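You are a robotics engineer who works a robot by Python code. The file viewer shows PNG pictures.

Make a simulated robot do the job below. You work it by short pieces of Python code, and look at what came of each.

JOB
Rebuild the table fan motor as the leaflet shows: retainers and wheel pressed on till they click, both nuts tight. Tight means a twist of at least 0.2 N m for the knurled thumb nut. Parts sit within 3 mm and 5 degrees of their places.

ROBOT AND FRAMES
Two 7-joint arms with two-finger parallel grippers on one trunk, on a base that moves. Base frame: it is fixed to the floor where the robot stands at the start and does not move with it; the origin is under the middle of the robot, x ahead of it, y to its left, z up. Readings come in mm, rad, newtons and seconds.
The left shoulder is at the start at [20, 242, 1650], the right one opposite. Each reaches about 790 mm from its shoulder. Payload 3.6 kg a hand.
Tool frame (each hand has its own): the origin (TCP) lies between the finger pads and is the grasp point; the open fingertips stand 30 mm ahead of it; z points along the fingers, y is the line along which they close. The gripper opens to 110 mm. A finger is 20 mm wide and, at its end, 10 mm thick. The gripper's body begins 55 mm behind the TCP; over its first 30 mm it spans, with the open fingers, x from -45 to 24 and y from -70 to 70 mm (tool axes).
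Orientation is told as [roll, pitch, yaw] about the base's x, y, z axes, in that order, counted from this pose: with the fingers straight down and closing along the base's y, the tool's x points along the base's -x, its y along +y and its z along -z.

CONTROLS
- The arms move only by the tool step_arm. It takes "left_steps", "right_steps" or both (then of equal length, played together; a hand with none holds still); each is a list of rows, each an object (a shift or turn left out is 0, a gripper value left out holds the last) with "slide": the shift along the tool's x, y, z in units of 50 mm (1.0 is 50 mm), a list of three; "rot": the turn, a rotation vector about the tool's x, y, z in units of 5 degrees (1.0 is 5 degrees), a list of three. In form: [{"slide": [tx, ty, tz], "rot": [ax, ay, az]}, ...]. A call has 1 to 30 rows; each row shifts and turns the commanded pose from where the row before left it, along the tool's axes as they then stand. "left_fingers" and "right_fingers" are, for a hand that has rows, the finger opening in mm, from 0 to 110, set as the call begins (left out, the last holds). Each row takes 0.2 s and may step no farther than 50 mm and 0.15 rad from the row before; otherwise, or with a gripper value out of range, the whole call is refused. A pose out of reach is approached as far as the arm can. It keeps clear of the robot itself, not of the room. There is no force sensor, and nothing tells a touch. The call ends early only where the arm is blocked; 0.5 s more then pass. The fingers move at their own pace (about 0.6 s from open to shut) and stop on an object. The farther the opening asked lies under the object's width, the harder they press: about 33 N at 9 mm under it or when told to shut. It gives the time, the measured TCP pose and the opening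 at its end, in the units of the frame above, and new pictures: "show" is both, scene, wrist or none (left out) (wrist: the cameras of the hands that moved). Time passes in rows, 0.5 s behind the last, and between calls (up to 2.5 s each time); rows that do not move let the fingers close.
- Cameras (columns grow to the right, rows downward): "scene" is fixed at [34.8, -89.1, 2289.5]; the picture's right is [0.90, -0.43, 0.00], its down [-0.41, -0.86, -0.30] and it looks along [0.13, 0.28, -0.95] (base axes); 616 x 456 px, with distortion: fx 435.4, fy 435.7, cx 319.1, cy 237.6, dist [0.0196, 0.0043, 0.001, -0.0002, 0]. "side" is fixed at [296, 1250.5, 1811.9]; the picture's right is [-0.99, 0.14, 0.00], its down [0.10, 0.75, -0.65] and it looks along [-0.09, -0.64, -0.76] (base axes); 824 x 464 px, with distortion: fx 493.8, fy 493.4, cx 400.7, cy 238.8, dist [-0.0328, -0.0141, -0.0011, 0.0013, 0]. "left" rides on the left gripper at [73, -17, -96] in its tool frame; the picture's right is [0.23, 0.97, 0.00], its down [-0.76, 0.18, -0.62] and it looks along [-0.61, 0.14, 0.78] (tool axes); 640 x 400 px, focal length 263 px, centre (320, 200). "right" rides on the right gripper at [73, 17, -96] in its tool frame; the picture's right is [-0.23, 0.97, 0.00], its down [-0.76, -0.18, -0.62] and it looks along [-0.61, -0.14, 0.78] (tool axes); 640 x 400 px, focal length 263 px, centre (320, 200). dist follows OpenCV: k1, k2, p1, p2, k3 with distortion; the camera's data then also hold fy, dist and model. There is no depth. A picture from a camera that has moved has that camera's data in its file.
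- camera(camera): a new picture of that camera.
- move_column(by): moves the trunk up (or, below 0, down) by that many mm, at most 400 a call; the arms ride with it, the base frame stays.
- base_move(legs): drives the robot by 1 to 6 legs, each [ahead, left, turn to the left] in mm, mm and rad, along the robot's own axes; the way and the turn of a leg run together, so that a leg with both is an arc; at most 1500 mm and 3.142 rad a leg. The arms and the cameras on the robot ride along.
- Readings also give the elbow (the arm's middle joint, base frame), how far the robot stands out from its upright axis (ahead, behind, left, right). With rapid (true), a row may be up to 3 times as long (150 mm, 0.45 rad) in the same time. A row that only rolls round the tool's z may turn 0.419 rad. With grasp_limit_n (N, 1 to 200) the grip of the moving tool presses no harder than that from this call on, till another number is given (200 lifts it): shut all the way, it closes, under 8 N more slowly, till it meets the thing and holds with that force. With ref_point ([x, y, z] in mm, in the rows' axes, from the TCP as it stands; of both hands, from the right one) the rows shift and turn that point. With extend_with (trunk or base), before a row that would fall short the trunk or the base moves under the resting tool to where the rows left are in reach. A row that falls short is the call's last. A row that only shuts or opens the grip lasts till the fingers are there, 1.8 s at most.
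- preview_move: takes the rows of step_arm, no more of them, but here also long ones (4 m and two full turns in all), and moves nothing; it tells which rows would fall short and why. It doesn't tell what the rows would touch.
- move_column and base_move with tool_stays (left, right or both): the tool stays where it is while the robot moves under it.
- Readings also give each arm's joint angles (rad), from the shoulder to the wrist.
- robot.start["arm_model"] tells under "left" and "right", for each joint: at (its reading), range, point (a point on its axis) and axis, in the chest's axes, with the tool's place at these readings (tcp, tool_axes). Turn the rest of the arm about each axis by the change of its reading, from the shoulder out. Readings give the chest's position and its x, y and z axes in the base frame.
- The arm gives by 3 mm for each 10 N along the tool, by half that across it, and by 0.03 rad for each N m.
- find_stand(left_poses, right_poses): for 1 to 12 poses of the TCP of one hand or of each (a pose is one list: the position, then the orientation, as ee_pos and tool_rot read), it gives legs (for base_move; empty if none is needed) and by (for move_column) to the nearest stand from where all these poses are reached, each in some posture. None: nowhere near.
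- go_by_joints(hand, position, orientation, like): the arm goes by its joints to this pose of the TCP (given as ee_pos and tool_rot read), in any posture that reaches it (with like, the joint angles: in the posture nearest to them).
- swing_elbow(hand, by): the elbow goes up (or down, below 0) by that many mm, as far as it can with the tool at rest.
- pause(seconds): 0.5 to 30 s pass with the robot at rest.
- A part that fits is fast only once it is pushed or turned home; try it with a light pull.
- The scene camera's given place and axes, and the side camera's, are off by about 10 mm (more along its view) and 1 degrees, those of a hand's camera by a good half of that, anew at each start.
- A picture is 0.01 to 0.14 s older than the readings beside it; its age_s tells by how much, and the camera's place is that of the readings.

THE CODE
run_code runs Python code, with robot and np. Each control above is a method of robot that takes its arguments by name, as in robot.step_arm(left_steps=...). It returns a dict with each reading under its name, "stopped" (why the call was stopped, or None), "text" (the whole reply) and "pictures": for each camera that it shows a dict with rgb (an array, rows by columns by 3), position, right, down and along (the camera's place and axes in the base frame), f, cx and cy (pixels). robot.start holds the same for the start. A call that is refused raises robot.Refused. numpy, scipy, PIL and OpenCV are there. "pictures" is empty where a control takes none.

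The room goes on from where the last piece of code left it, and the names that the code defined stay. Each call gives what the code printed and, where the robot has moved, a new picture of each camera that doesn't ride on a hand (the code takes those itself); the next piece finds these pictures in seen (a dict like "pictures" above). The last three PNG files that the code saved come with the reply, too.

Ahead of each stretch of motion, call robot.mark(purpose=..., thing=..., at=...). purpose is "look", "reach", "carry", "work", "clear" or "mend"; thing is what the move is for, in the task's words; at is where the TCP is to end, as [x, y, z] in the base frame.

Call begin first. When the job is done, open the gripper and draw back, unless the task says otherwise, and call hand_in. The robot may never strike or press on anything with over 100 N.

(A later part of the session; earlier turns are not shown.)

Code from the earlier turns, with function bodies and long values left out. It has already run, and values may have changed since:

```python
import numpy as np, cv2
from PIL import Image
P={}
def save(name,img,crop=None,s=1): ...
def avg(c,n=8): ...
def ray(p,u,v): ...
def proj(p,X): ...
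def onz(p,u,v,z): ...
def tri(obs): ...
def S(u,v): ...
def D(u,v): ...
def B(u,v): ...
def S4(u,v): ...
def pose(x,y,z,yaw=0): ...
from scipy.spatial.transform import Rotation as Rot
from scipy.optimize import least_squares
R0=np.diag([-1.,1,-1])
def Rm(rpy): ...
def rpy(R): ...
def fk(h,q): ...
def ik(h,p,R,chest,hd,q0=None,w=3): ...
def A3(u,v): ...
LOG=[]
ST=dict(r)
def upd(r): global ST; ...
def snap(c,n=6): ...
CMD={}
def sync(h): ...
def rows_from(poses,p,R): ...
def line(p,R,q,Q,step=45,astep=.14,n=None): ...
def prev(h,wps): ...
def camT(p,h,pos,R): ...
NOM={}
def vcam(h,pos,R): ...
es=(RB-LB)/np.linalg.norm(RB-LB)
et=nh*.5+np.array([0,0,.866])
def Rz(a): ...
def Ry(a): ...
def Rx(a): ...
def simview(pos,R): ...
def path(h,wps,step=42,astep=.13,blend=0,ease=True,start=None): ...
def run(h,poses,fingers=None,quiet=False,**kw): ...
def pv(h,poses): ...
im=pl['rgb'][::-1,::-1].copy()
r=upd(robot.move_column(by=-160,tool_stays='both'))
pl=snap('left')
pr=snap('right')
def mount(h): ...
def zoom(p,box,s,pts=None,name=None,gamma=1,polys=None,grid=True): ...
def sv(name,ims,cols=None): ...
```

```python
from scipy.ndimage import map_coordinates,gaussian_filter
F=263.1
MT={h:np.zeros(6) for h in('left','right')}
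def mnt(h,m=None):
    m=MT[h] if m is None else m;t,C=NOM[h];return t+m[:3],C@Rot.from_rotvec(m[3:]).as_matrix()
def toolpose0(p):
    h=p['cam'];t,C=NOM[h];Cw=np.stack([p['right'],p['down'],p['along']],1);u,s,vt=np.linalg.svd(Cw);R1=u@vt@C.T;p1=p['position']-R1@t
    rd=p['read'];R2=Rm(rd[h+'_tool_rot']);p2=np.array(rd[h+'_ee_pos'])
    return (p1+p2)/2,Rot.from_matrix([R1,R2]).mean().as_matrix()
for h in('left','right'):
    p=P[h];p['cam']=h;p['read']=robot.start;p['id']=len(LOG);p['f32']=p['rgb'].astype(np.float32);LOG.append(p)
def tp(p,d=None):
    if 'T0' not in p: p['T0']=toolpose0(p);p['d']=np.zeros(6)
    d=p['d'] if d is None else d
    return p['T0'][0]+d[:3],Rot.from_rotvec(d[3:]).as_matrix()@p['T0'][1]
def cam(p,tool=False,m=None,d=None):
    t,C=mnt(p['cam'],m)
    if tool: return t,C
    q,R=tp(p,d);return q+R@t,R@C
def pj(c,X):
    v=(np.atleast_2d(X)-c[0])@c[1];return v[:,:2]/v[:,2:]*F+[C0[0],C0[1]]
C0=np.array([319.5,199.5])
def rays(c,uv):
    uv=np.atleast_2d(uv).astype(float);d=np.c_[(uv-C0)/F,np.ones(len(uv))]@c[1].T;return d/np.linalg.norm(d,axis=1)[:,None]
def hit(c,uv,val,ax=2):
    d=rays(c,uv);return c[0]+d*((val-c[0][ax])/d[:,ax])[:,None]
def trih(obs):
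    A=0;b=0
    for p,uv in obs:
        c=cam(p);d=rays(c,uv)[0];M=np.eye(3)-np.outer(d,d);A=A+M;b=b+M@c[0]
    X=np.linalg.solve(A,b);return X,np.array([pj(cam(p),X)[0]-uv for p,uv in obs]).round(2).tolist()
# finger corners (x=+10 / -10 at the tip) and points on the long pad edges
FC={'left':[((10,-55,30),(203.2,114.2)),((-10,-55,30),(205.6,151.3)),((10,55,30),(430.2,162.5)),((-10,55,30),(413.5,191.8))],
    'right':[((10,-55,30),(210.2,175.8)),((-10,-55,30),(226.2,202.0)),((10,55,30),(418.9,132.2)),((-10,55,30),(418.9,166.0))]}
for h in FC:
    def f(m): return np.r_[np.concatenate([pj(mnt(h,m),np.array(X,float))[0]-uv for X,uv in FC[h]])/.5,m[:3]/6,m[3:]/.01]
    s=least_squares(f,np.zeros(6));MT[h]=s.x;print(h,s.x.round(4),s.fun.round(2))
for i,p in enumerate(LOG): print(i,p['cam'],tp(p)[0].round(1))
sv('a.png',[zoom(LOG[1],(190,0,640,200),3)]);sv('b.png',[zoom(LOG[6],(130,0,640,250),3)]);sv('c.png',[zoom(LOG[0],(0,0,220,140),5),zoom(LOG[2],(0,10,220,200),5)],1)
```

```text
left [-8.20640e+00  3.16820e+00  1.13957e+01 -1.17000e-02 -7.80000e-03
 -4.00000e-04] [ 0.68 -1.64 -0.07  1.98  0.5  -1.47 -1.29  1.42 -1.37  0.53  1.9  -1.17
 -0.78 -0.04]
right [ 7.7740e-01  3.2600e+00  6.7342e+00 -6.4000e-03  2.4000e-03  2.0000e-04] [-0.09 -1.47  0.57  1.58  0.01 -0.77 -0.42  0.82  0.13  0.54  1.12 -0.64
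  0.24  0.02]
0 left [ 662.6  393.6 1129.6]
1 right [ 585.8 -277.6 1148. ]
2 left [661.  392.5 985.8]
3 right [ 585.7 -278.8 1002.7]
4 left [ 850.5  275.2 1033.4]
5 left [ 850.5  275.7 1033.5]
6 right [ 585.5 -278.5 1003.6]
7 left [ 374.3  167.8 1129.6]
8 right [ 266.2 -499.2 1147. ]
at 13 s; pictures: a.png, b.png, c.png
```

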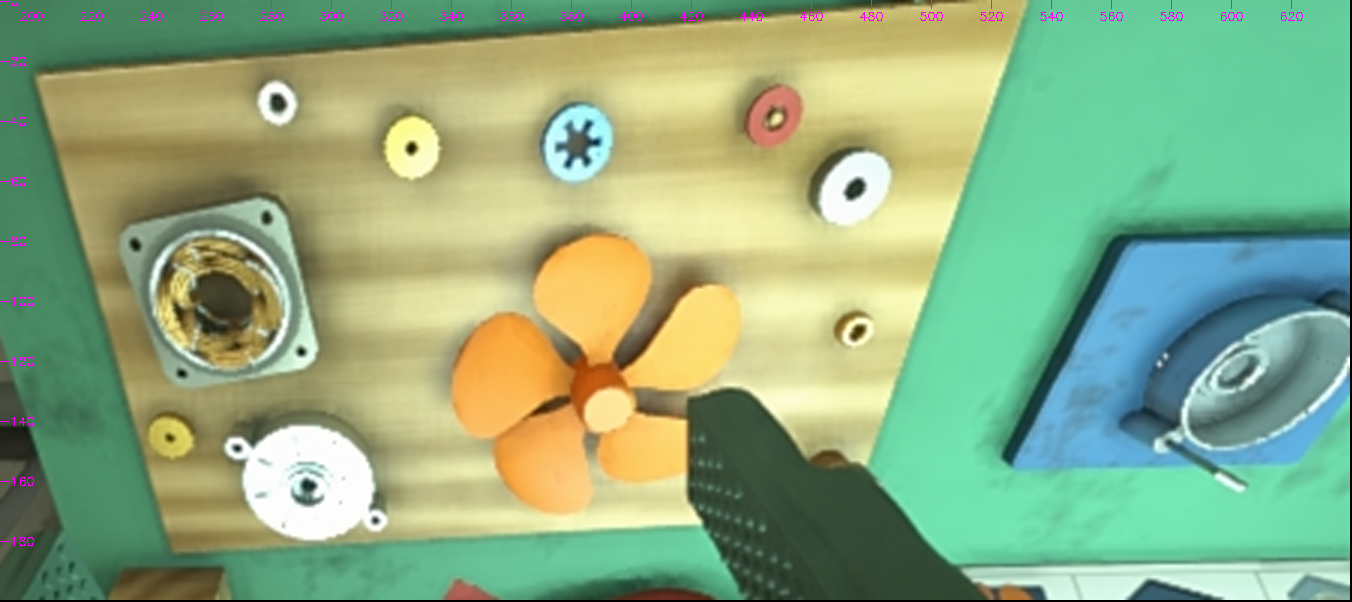

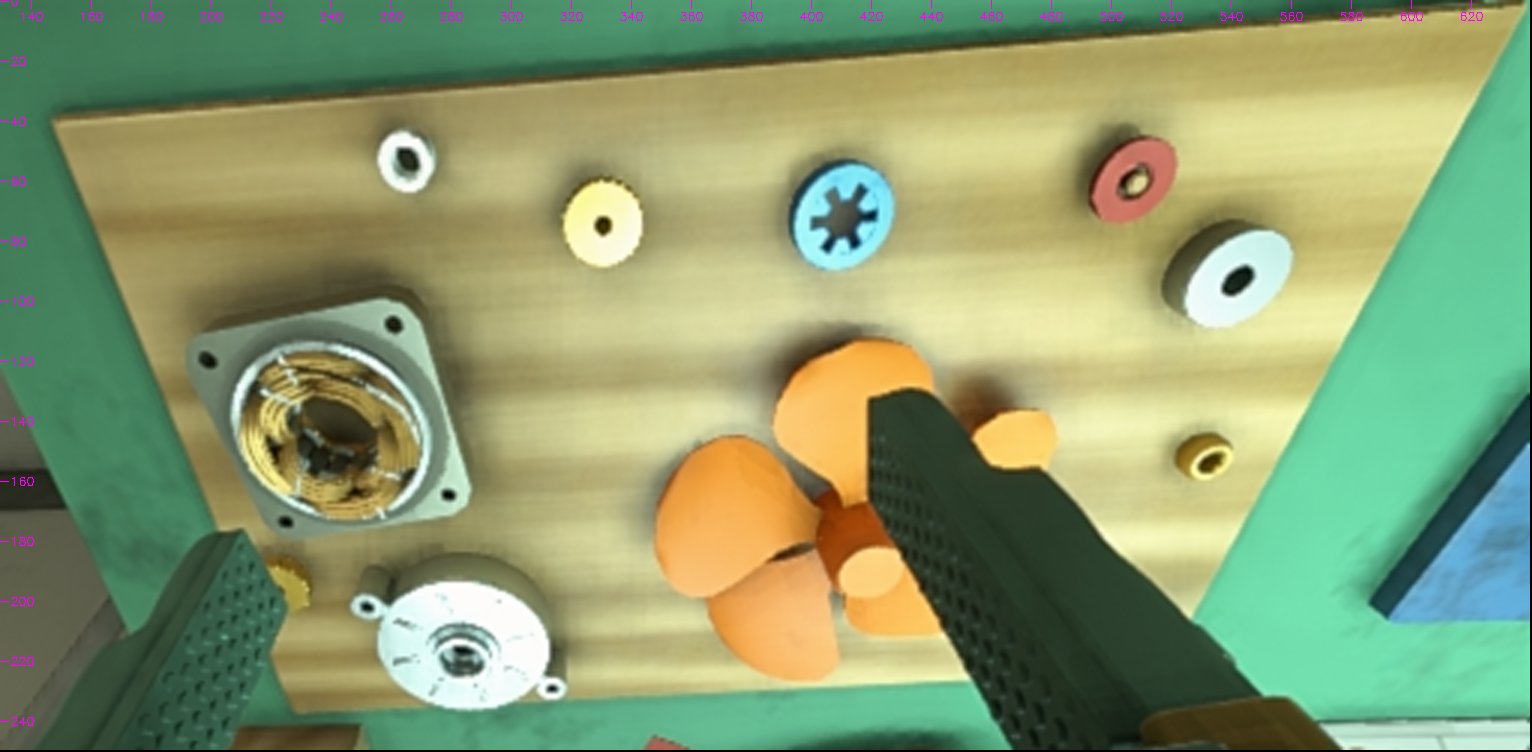

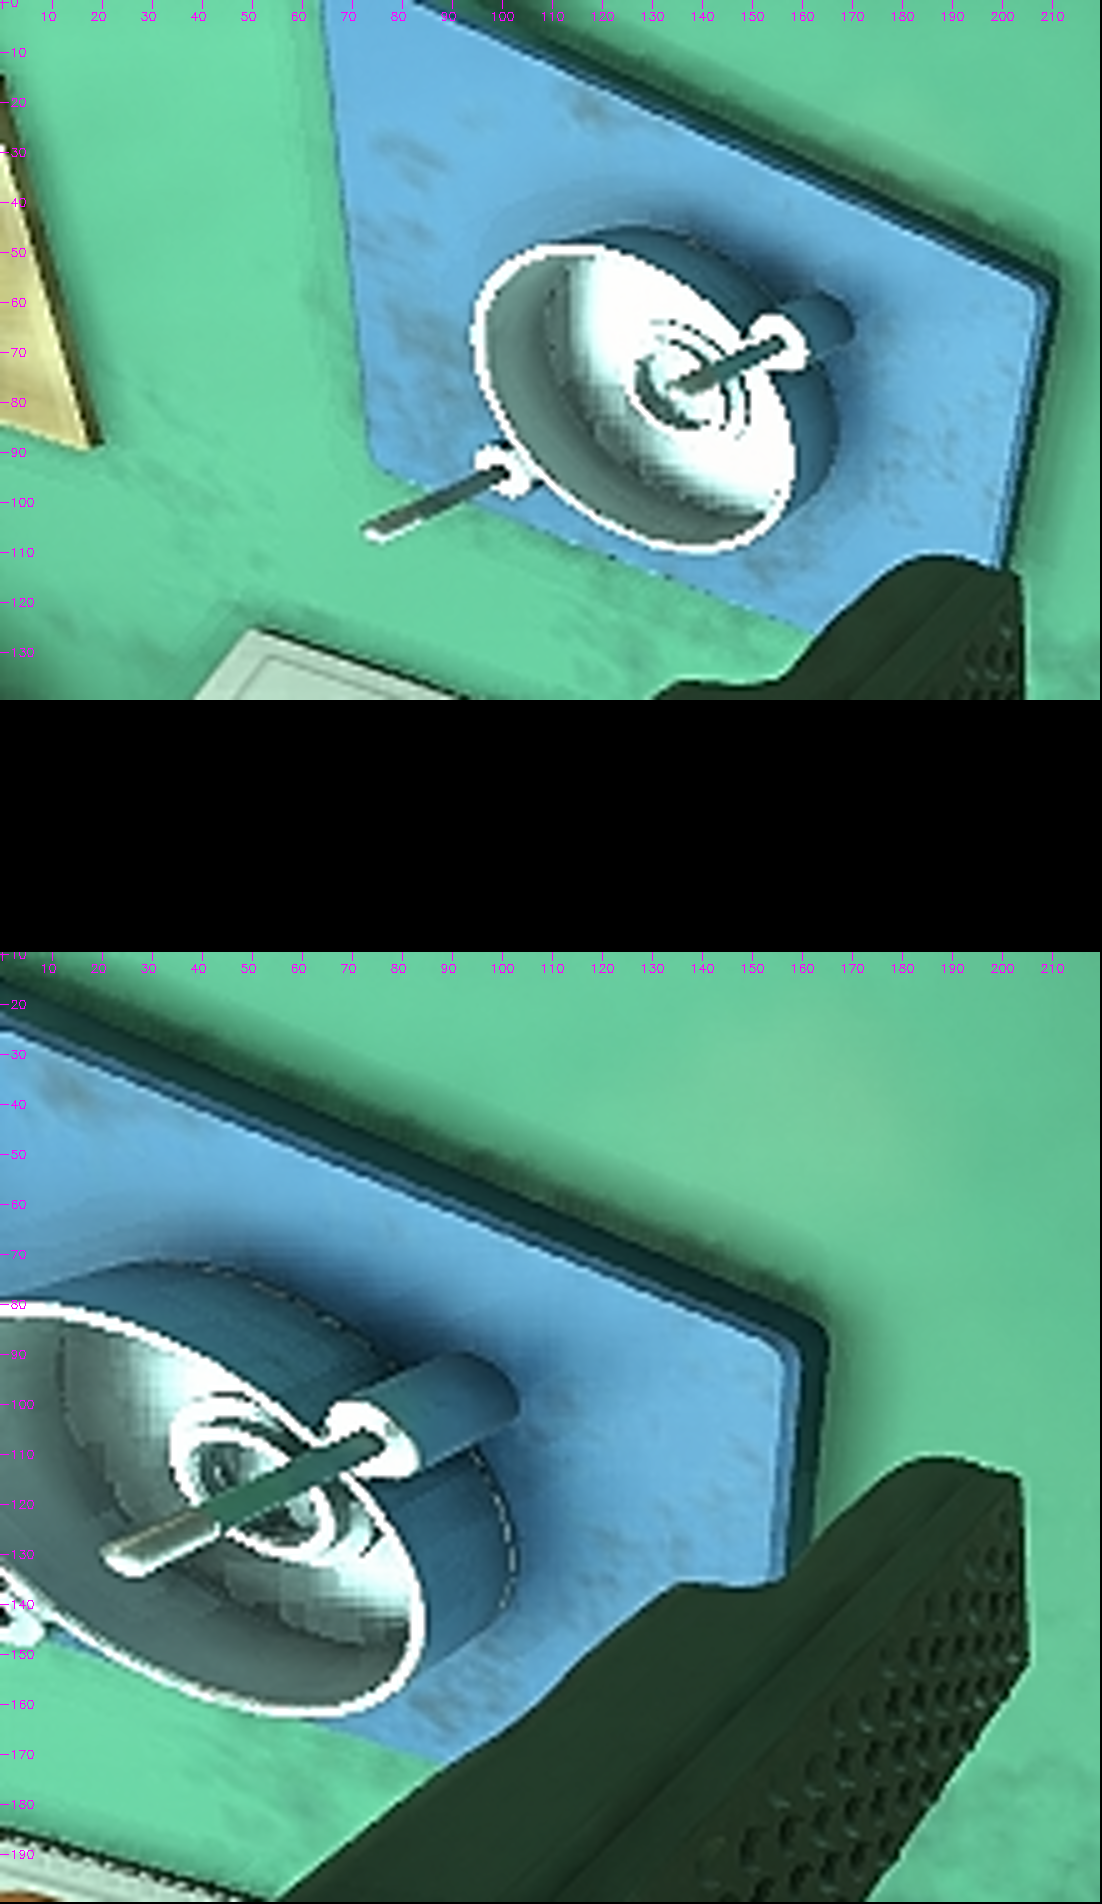

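```python
def gray(p):
    if 'g' not in p: p['g']=p['f32'].mean(2)
    return p['g']
def blob(p,uv,r,sign=-1,ch=None):
    g=gray(p) if ch is None else p['f32']@np.array(ch,float);uv=np.array(uv,float)
    for it in range(4):
        o=np.mgrid[-r:r+.01:.25,-r:r+.01:.25].reshape(2,-1).T;o=o[np.linalg.norm(o,axis=1)<=r];q=uv+o
        v=sign*map_coordinates(g,[q[:,1],q[:,0]],order=1);lo=np.median(v[np.linalg.norm(o,axis=1)>r-.7]);hi=v.max()
        w=np.clip((v-lo)/(hi-lo+1e-6)-.3,0,.4);uv=(q*w[:,None]).sum(0)/w.sum()
    return uv
PT={}  # name -> {img id:(uv,sigma)}
def addp(n,i,uv,r=None,sig=None,sign=-1):
    uv=np.array(uv,float)
    if r: uv=blob(LOG[i],uv,r,sign)
    PT.setdefault(n,{})[i]=(uv,sig or(.25 if r else .6))
Z=lambda X,Y,x0,y0,s:(x0+(X+.5)/s-.5,y0+(Y+.5)/s-.5)
for n,(X,Y,r) in dict(c4=(37,74,0),c3=(172,552,0),sleeve=(278,103,4.5),nut1=(411,148,4),blue=(578,143,0),red=(775,118,0),cap=(855,188,6),bushA=(856,329,0),sh1=(135,245,3.5),sh2=(266,218,3.5),sh3=(301,352,3.5),sh4=(181,373,3.2),nut2=(170,437,3.5),ce1=(237,447,2.5),ce2=(375,520,2.5),wheel=(608,410,0),stud1=(1240,485,0),ear1=(1168,441,0)).items(): addp(n,1,Z(X,Y,190,0,3),r)
for n,(X,Y,r) in dict(c4=(54,121,0),c3=(295,711,0),sleeve=(407,160,6.5),nut1=(603,225,5),blue=(843,215,0),red=(1135,181,0),cap=(1238,280,9),bushA=(1209,460,0),sh1=(207,360,5),sh2=(394,325,5),sh3=(449,495,4.5),sh4=(286,521,4),ce1=(367,606,3.2),ce2=(552,688,3.2),wheel=(870,572,0)).items(): addp(n,6,Z(X,Y,130,0,3),r)
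addp('stud1',0,Z(372,534,0,0,5));addp('ear1',0,Z(502,472,0,0,5));addp('stud2',0,Z(676,389,0,0,5));addp('ear2',0,Z(777,343,0,0,5));addp('c2',0,Z(91,448,0,0,5))
addp('stud2',2,Z(120,1562-952,0,10,5));addp('ear2',2,Z(372,1440-952,0,10,5))
sv('a.png',[zoom(LOG[8],(370,150,640,280),5)]);sv('b.png',[zoom(LOG[7],(0,80,340,280),4)])
for n,o in PT.items():
    if len(o)>1: X,e=trih([(LOG[i],v[0]) for i,v in o.items()]);print(n,X.round(1),e)
```

```text
c4 [ 520.6 -424.2  810.6] [[-0.19, -0.44], [0.35, 0.63]]
c3 [ 786.4 -457.6  806.7] [[-0.05, -0.02], [0.06, 0.02]]
sleeve [ 550.6 -320.5  810.1] [[-0.28, -0.31], [0.42, 0.43]]
nut1 [ 579.9 -262.5  810. ] [[0.03, -0.01], [-0.04, 0.01]]
blue [ 591.9 -183.6  808.1] [[0.23, -0.31], [-0.35, 0.42]]
red [595.6 -96.4 818.1] [[0.25, -0.49], [-0.45, 0.68]]
cap [631.9 -57.1 822. ] [[0.13, -0.19], [-0.22, 0.26]]
bushA [703.8 -42.9 820. ] [[-0.02, 0.02], [0.03, -0.02]]
sh1 [ 592.5 -400.   834.2] [[-0.29, -0.29], [0.45, 0.38]]
sh2 [ 592.8 -335.2  831.4] [[-0.27, -0.17], [0.39, 0.22]]
sh3 [ 658.3 -334.6  833.2] [[-0.25, -0.07], [0.34, 0.08]]
sh4 [ 658.  -399.8  834.8] [[-0.26, -0.15], [0.37, 0.18]]
ce1 [ 708.  -385.3  830.3] [[-0.27, -0.09], [0.36, 0.1]]
ce2 [ 769.9 -316.3  831.3] [[-0.15, -0.0], [0.2, 0.0]]
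wheel [ 713.4 -179.   847.4] [[-0.08, 0.04], [0.12, -0.05]]
stud1 [786.3 120.1 897.2] [[-0.03, 1.56], [0.5, -1.85]]
ear1 [786.5 120.4 850.1] [[-0.1, 1.31], [0.36, -1.54]]
stud2 [732.9 193.9 896. ] [[-0.75, -0.98], [1.58, 1.37]]
ear2 [736.2 190.1 842.2] [[-0.75, -1.06], [1.38, 1.44]]
at 13 s; pictures: a.png, b.png
```

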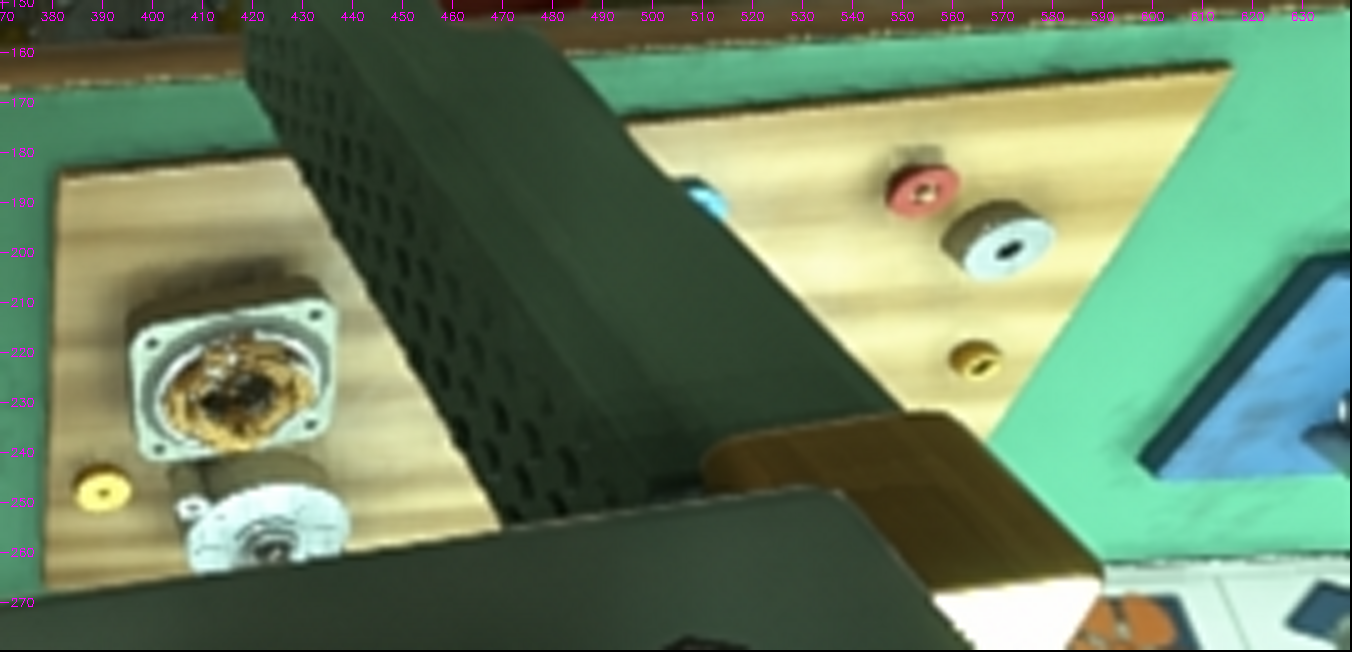

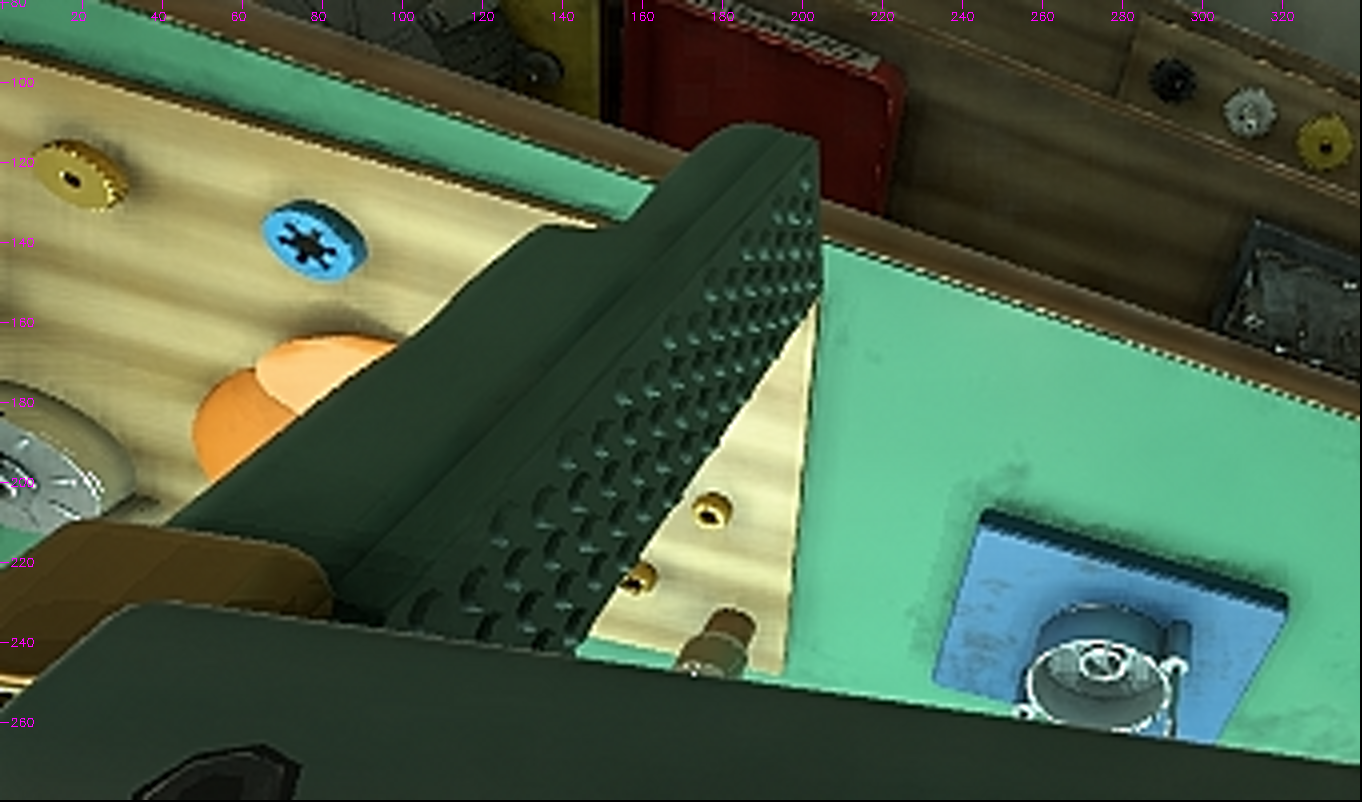

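```python
for n,(X,Y,r) in dict(c4=(58,175,0),c3=(43,588,0),c1=(1235,65,0),red=(923,191,0),cap=(1009,249,4.5),bushA=(981,366,0),sh1=(153,344,2.5),sh2=(316,315,2.5),sh3=(310,425,2.5),sh4=(160,450,2.5),nut2=(103,492,3),ce1=(191,509,0)).items(): addp(n,8,Z(X,Y,370,150,5),r)
for n,(X,Y,r) in dict(nut1=(72,180,4),blue=(308,244,0),bushA=(710,516,0),c2=(781,674,0),ear2=(1174,667,0),ear1=(1025,712,0)).items(): addp(n,7,Z(X,Y,0,80,4),r)
PS={7:(1.5,.002),8:(1.5,.002)}
FG=np.array([30.,10.5,0.])  # tip z, half width, pad offset
FOBS={h:[(X,uv,110.1) for X,uv in FC[h]] for h in FC}
XP={}
CIR={};CE={}   # circles: name->[x,y,z,r]; edges: name->{img:(pts,sigma)}
AX={}          # circle name -> shared axis name
def cres(c,pts,X):
    a=hit(c,pts,X[2])[:,:2]-X[:2];n=np.linalg.norm(a,axis=1);u=a/n[:,None]
    gx=((hit(c,pts+[.1,0],X[2])[:,:2]-X[:2]-a)*u).sum(1)*10;gy=((hit(c,pts+[0,.1],X[2])[:,:2]-X[:2]-a)*u).sum(1)*10
    return (n-X[3])/np.hypot(gx,gy)
def BA(verbose=True):
    global FG
    pts=[n for n,o in PT.items() if len(o)>1];cs=[n for n in CE if CE[n]]
    ids=sorted({i for n in pts for i in PT[n]}|{i for n in cs for i in CE[n]})
    for n in pts:
        if n not in XP: XP[n]=trih([(LOG[i],v[0]) for i,v in PT[n].items()])[0]
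    for i in ids: tp(LOG[i])
    x0=np.r_[MT['left'],MT['right'],FG,np.concatenate([LOG[i]['d'] for i in ids]),np.concatenate([XP[n] for n in pts]),np.concatenate([CIR[n] for n in cs]) if cs else []]
    o1=15+6*len(ids);o2=o1+3*len(pts);C00={n:np.array(CIR[n]) for n in cs}
    def f(x,det=None):
        M={'left':x[:6],'right':x[6:12]};fg=x[12:15];r=[]
        for h in M:
            r+=[M[h][:3]/7,M[h][3:]/.01];c=mnt(h,M[h])
            Xf=np.array([[np.sign(X[0])*fg[1],np.sign(X[1])*(g/2+fg[2]),fg[0]] for X,uv,g in FOBS[h]]);e=pj(c,Xf)-np.array([uv for X,uv,g in FOBS[h]]);r.append(e.ravel()/.4)
            if det is not None: det['fing'+h]=e.round(1).tolist()
        r.append((fg-[30,10,0])/[.7,.7,.4]);cm={}
        for k,i in enumerate(ids):
            d=x[15+6*k:21+6*k];s=PS.get(i,(.45,.0009));r+=[d[:3]/s[0],d[3:]/s[1]];cm[i]=cam(LOG[i],m=M[LOG[i]['cam']],d=d)
        for k,n in enumerate(pts):
            X=x[o1+3*k:o1+3*k+3]
            for i,(uv,s) in PT[n].items():
                e=pj(cm[i],X)[0]-uv;r.append(e/s)
                if det is not None: det.setdefault(n,[]).append((i,e.round(1).tolist()))
        first={}
        for k,n in enumerate(cs):
            X=x[o2+4*k:o2+4*k+4];r.append((X-C00[n])/20)
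            if n in AX:
                if AX[n] in first: r.append((X[:2]-first[AX[n]])/.05)
                else: first[AX[n]]=X[:2]
            for i,(q,s) in CE[n].items():
                e=cres(cm[i],q,X);r.append(e/s/np.sqrt(max(1,len(q)/8)))
                if det is not None: det.setdefault(n,[]).append((i,round(float(np.sqrt((e**2).mean())),2)))
        return np.concatenate(r)
    s=least_squares(f,x0,loss='soft_l1',f_scale=2,x_scale='jac',max_nfev=25);x=s.x
    MT['left'],MT['right'],FG=x[:6],x[6:12],x[12:15]
    for k,i in enumerate(ids): LOG[i]['d']=x[15+6*k:21+6*k]
    for k,n in enumerate(pts): XP[n]=x[o1+3*k:o1+3*k+3]
    for k,n in enumerate(cs): CIR[n]=x[o2+4*k:o2+4*k+4]
    sd=np.sqrt(np.diag(np.linalg.pinv(s.jac.T@s.jac)));det={};f(x,det)
    np.set_printoptions(suppress=True,linewidth=200)
    print('cost',round(s.cost,1),'n',len(s.fun)-len(x));print('L',x[:6].round(4),sd[:6].round(4));print('R',x[6:12].round(4),sd[6:12].round(4));print('FG',FG.round(2),det['fingleft'],det['fingright'])
    if verbose:
        for i in ids: print(i,LOG[i]['d'][:3].round(1),(LOG[i]['d'][3:]*1e3).round(1),end=' | ')
        print()
        if verbose!='c':
            for k,n in enumerate(pts): print(n,XP[n].round(1),sd[o1+3*k:o1+3*k+3].round(1),det[n])
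        for k,n in enumerate(cs): print(n,CIR[n].round(2),sd[o2+4*k:o2+4*k+4].round(1),det[n])
BA()
```

```text
cost 13.7 n 67
L [-10.2309   1.7168  10.2181   0.003    0.0041   0.0034] [0.6457 0.6434 1.1379 0.0037 0.004  0.0017]
R [ 0.1652  3.342   5.8869 -0.0006  0.0011  0.0002] [0.6848 0.5904 1.1616 0.0033 0.0034 0.0017]
FG [29.86  9.55  0.14] [[0.4, -0.2], [-0.4, 0.2], [-0.0, -0.1], [-0.0, 0.1]] [[0.3, -0.1], [-0.2, 0.3], [0.0, 0.2], [-0.1, -0.5]]
0 [-0.3 -0.1 -0.1] [-0.   0.4 -0.3] | 1 [-0.1 -0.1  0.1] [ 0.1  0.1 -0.5] | 2 [ 0.2  0.2 -0. ] [ 0.1 -0.1  0.2] | 6 [ 0.1  0.1 -0.1] [-0.  -0.1  0.2] | 7 [ 1.8 -0.   0.1] [ 0.  -0.8  0.9] | 8 [-0.2  0.4  0.3] [0.4 0.1 0.9] | 
c4 [ 519.  -426.6  806.4] [1.1 1.2 2.2] [(1, [-0.3, 0.1]), (6, [0.2, -0.2]), (8, [-0.0, 0.3])]
c3 [ 783.6 -456.8  807.4] [2.5 1.7 2.9] [(1, [0.2, 0.1]), (6, [-0.2, -0.1]), (8, [-0.0, 0.0])]
sleeve [ 548.5 -319.6  815.7] [1.2 1.3 5.6] [(1, [-0.0, -0.0]), (6, [0.0, 0.0])]
nut1 [ 575.9 -262.4  823.3] [1.1 0.7 2.8] [(1, [0.1, -0.1]), (6, [-0.1, 0.0]), (7, [0.0, 0.1])]
blue [ 587.8 -186.2  819.5] [1.1 0.9 2.5] [(1, [-0.2, -0.4]), (6, [0.0, 0.2]), (7, [0.1, 0.1])]
red [594.  -96.9 819.4] [1.3 1.6 2.8] [(1, [0.2, -0.2]), (6, [-0.2, 0.1]), (8, [0.3, -0.0])]
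cap [630.2 -58.  823.5] [1.2 1.3 2.2] [(1, [-0.0, 0.1]), (6, [0.0, -0.1]), (8, [0.0, 0.0])]
bushA [703.3 -42.5 819. ] [1.5 1.3 2.2] [(1, [0.0, 0.5]), (6, [0.0, -0.1]), (8, [0.1, -0.4]), (7, [-0.2, -0.1])]
sh1 [ 590.7 -399.4  836. ] [1.  0.9 1.7] [(1, [0.0, 0.0]), (6, [-0.0, 0.0]), (8, [0.0, -0.0])]
sh2 [ 590.4 -334.2  835.7] [1.  0.8 1.7] [(1, [0.0, -0.0]), (6, [0.0, -0.1]), (8, [-0.1, 0.1])]
sh3 [ 655.6 -334.1  836. ] [1.1 0.9 1.8] [(1, [-0.1, 0.0]), (6, [0.1, -0.1]), (8, [-0.0, 0.1])]
sh4 [ 655.6 -399.   837. ] [1.2 1.  1.8] [(1, [-0.0, 0.1]), (6, [-0.1, 0.1]), (8, [0.2, -0.4])]
nut2 [ 696.1 -423.4  823.1] [1.4 1.1 2. ] [(1, [0.1, -0.1]), (8, [-0.1, 0.2])]
ce1 [ 705.4 -384.7  831.8] [1.5 1.1 2.2] [(1, [-0.1, 0.0]), (6, [0.0, 0.0]), (8, [0.2, -0.2])]
ce2 [ 766.6 -316.1  833. ] [2.1 1.1 2.7] [(1, [-0.0, -0.0]), (6, [0.0, 0.0])]
wheel [ 710.5 -179.9  849.6] [3.2 1.6 4.7] [(1, [-0.2, 0.1]), (6, [0.1, -0.1])]
stud1 [785.1 121.5 894.2] [1.3 1.4 1.9] [(1, [0.0, 0.4]), (0, [0.1, -0.3])]
ear1 [784.7 122.2 846.6] [1.5 1.4 2.1] [(1, [0.1, 0.0]), (0, [0.2, -0.1]), (7, [-0.4, 0.1])]
stud2 [728.8 198.5 898. ] [1.6 2.1 2.5] [(0, [-0.0, -0.1]), (2, [0.0, 0.0])]
ear2 [730.7 195.7 846.2] [1.3 1.5 2.1] [(0, [-0.2, -0.3]), (2, [0.1, 0.2]), (7, [0.1, -0.1])]
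c2 [829.8 -19.4 807.9] [2.3 2.3 3.1] [(0, [-0.1, 0.1]), (7, [0.1, -0.2])]
at 13 s; pictures: none, as the robot has not moved
```

```python
JA=np.array([757.5,159.3]);S1=np.array([785,122.]);S2=np.array([730,196.5])
hp=np.array([[x,y,30] for x in(-10,10) for y in(-15,15)]+[[x,y,z] for x in(-45,24) for y in(-70,70) for z in(-55,-90,-130)]+[[95,-22,-96],[0,0,-190],[0,60,-200],[0,-60,-200]],float)
tgp=np.array([[*JA,z] for z in(840,900,950,1000)]+[[*S1,896],[*S2,896],[*S1,850],[*S2,850]])
def ev(x,show=False):
    pos=x[:3];R=Rz(x[3])@Ry(-x[4])@Rx(x[5])@R0;t,C=mnt('left');c=(pos+R@t,R@C);H=pos+hp@R.T
    uv=pj(c,tgp);pen=0
    pen+=(np.maximum(0,28-uv[:,0])**2+np.maximum(0,uv[:,0]-255)**2+np.maximum(0,15-uv[:,1])**2+np.maximum(0,uv[:,1]-(205+.12*uv[:,0]))**2).sum()*.01
    d1=np.linalg.norm(H[:,:2]-JA,axis=1);d2=np.linalg.norm(H[:,:2]-S2,axis=1)
    pen+=(np.maximum(0,140-d1)**2+np.maximum(0,135-d2)**2+np.maximum(0,880-H[:,2])**2).sum()*.01
    ln=np.cross(es,et);ln*=-np.sign(ln[0]);dl=(H-np.array([938,415,800]))@ln;pen+=(np.maximum(0,60-dl)**2).sum()*.01
    mag=np.linalg.norm(pj(c,tgp[2]+[1,0,0])-uv[2]);magz=np.linalg.norm(pj(c,tgp[2]+[0,0,1])-uv[2])
    az=np.degrees(np.arctan2(c[0][1]-JA[1],c[0][0]-JA[0]))
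    if show: print(pos.round(),x[3:].round(2),'cam',c[0].round(),'az',round(az),'mag',round(mag,2),round(magz,2),'pen',round(pen,2),uv.round().tolist(),d1.min().round(),d2.min().round())
    return -10*(mag*magz)**.5+pen+((az-90)/12)**2+((c[0][2]-965)/40)**2+(x[5]/.25)**2
from scipy.optimize import minimize
s=minimize(ev,[820,290,950,-1.0,.8,0],method='Powell');s=minimize(ev,s.x,method='Nelder-Mead',options=dict(maxiter=4000));ev(s.x,True);xw=s.x
WP=(xw[:3].round(),Rz(xw[3])@Ry(-xw[4])@Rx(xw[5])@R0)
print(pv('left',path('left',[WP])))
q,e,el=ik('left',*WP,np.array(ST['chest position']),.049,ST['left_joint angles']);print(q.round(2),e,el)
```

```text
[820. 359. 948.] [-0.72  0.57 -0.27] cam [751. 430. 987.] az 91 mag 1.76 1.39 pen 0.22 [[155.0, 53.0], [115.0, 103.0], [75.0, 153.0], [27.0, 212.0], [139.0, 128.0], [85.0, 56.0], [164.0, 94.0], [126.0, 12.0]] 162.0 135.0
every row is in reach
[ 0.49  0.03 -0.07  1.42  1.29 -1.98 -0.01] 0.0005712595024049333 [ 497.43076652  466.27529395 1035.80015651]
at 13 s; pictures: scene, side
```

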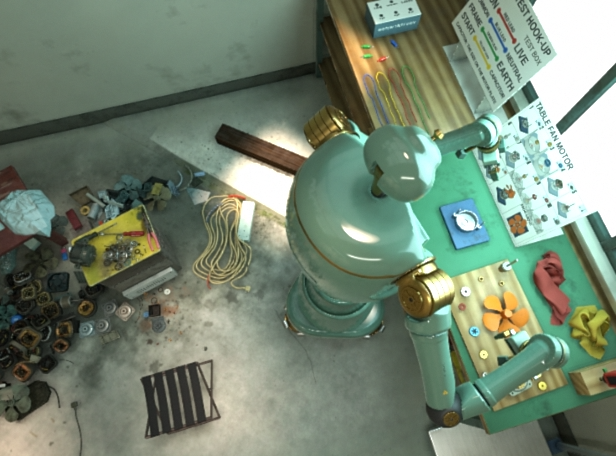

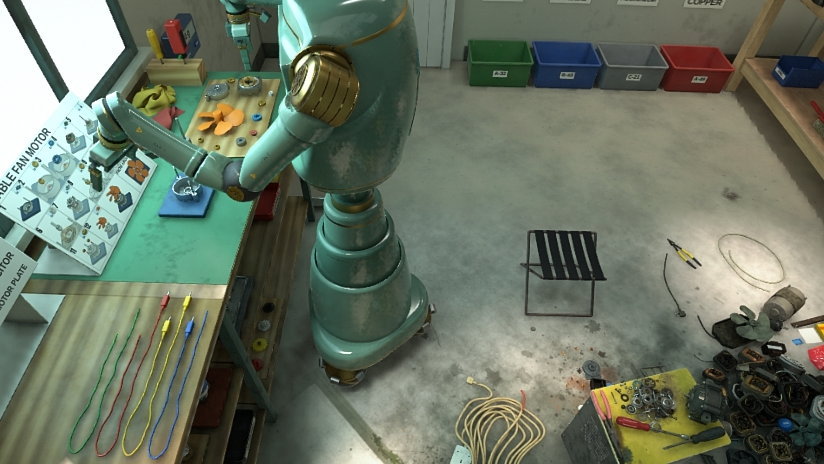

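```python
def run2(pl_,pr_,lf=None,rf=None,**kw):
    n=max(len(pl_),len(pr_));pl_=pl_+[pl_[-1]]*(n-len(pl_));pr_=pr_+[pr_[-1]]*(n-len(pr_))
    a=dict(left_steps=rows_from(pl_,*CMD['left']),right_steps=rows_from(pr_,*CMD['right']))
    if lf is not None:a['left_fingers']=float(lf)
    if rf is not None:a['right_fingers']=float(rf)
    r=upd(robot.step_arm(**a,**kw));CMD['left']=pl_[-1];CMD['right']=pr_[-1];print(r['text'])
    for h in CMD: print(h,'err',(np.array(r[h+'_ee_pos'])-CMD[h][0]).round(1),Rot.from_matrix(Rm(r[h+'_tool_rot'])@CMD[h][1].T).as_rotvec().round(4))
def Y(a): return Rz(a)@R0
tgt=np.array([703.3,-42.5,895]);pr_=path('right',[(tgt+[-15,-30,40],Y(0)),(tgt,Y(0))],blend=30);print(pv('right',pr_))
robot.mark(purpose='reach',thing='rear bush',at=tgt.tolist())
run2(path('left',[WP],step=25),pr_,lf=4,rf=36)
pl=snap('left');pr=snap('right');print(pl['id'],pr['id'])
sv('l.png',[zoom(pl,(0,0,400,260),4)]);sv('r.png',[zoom(pr,(0,0,640,320),2.5)])
```

```text
every row is in reach
t: 15.3
left_ee_pos: [820.6, 359.0, 947.3]
left_tool_rot: [-0.265, -0.565, -0.718]
left_finger_gap: 4.1
left_joint angles: [0.56, 0.084, -0.14, 1.415, 1.316, -1.927, 0.003]
left_elbow: [496.3, 479.9, 1039.1]
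right_ee_pos: [702.7, -41.3, 896.1]
right_tool_rot: [0.002, 0.003, 0.0]
right_finger_gap: 35.6
right_joint angles: [0.335, 0.562, -0.447, 1.829, 1.456, -2.264, 1.395]
right_elbow: [456.6, -183.1, 1042.3]
left joints allow a turn about the tool's z of: [2.967, -2.967]
right joints allow a turn about the tool's z of: [2.094, -4.363]
trunk travel left (down, up): [-413.0, 350.0]
robot x, y, heading: [291.4, 207.1, 0.046]
stands out: [581.0, 309.0, 317.0, 473.0]
chest position: [318.6, 207.6, 1297.7]
chest axes: [[0.9966, 0.0489, -0.066], [-0.049, 0.9988, 0.0], [0.0659, 0.0032, 0.9978]]
left err [ 0.6  0.  -0.7] [0.0055 0.0001 0.0039]
right err [-0.6  1.2  1.1] [ 0.002  0.003 -0.   ]
9 10
at 15 s; pictures: scene, side, l.png, r.png
```

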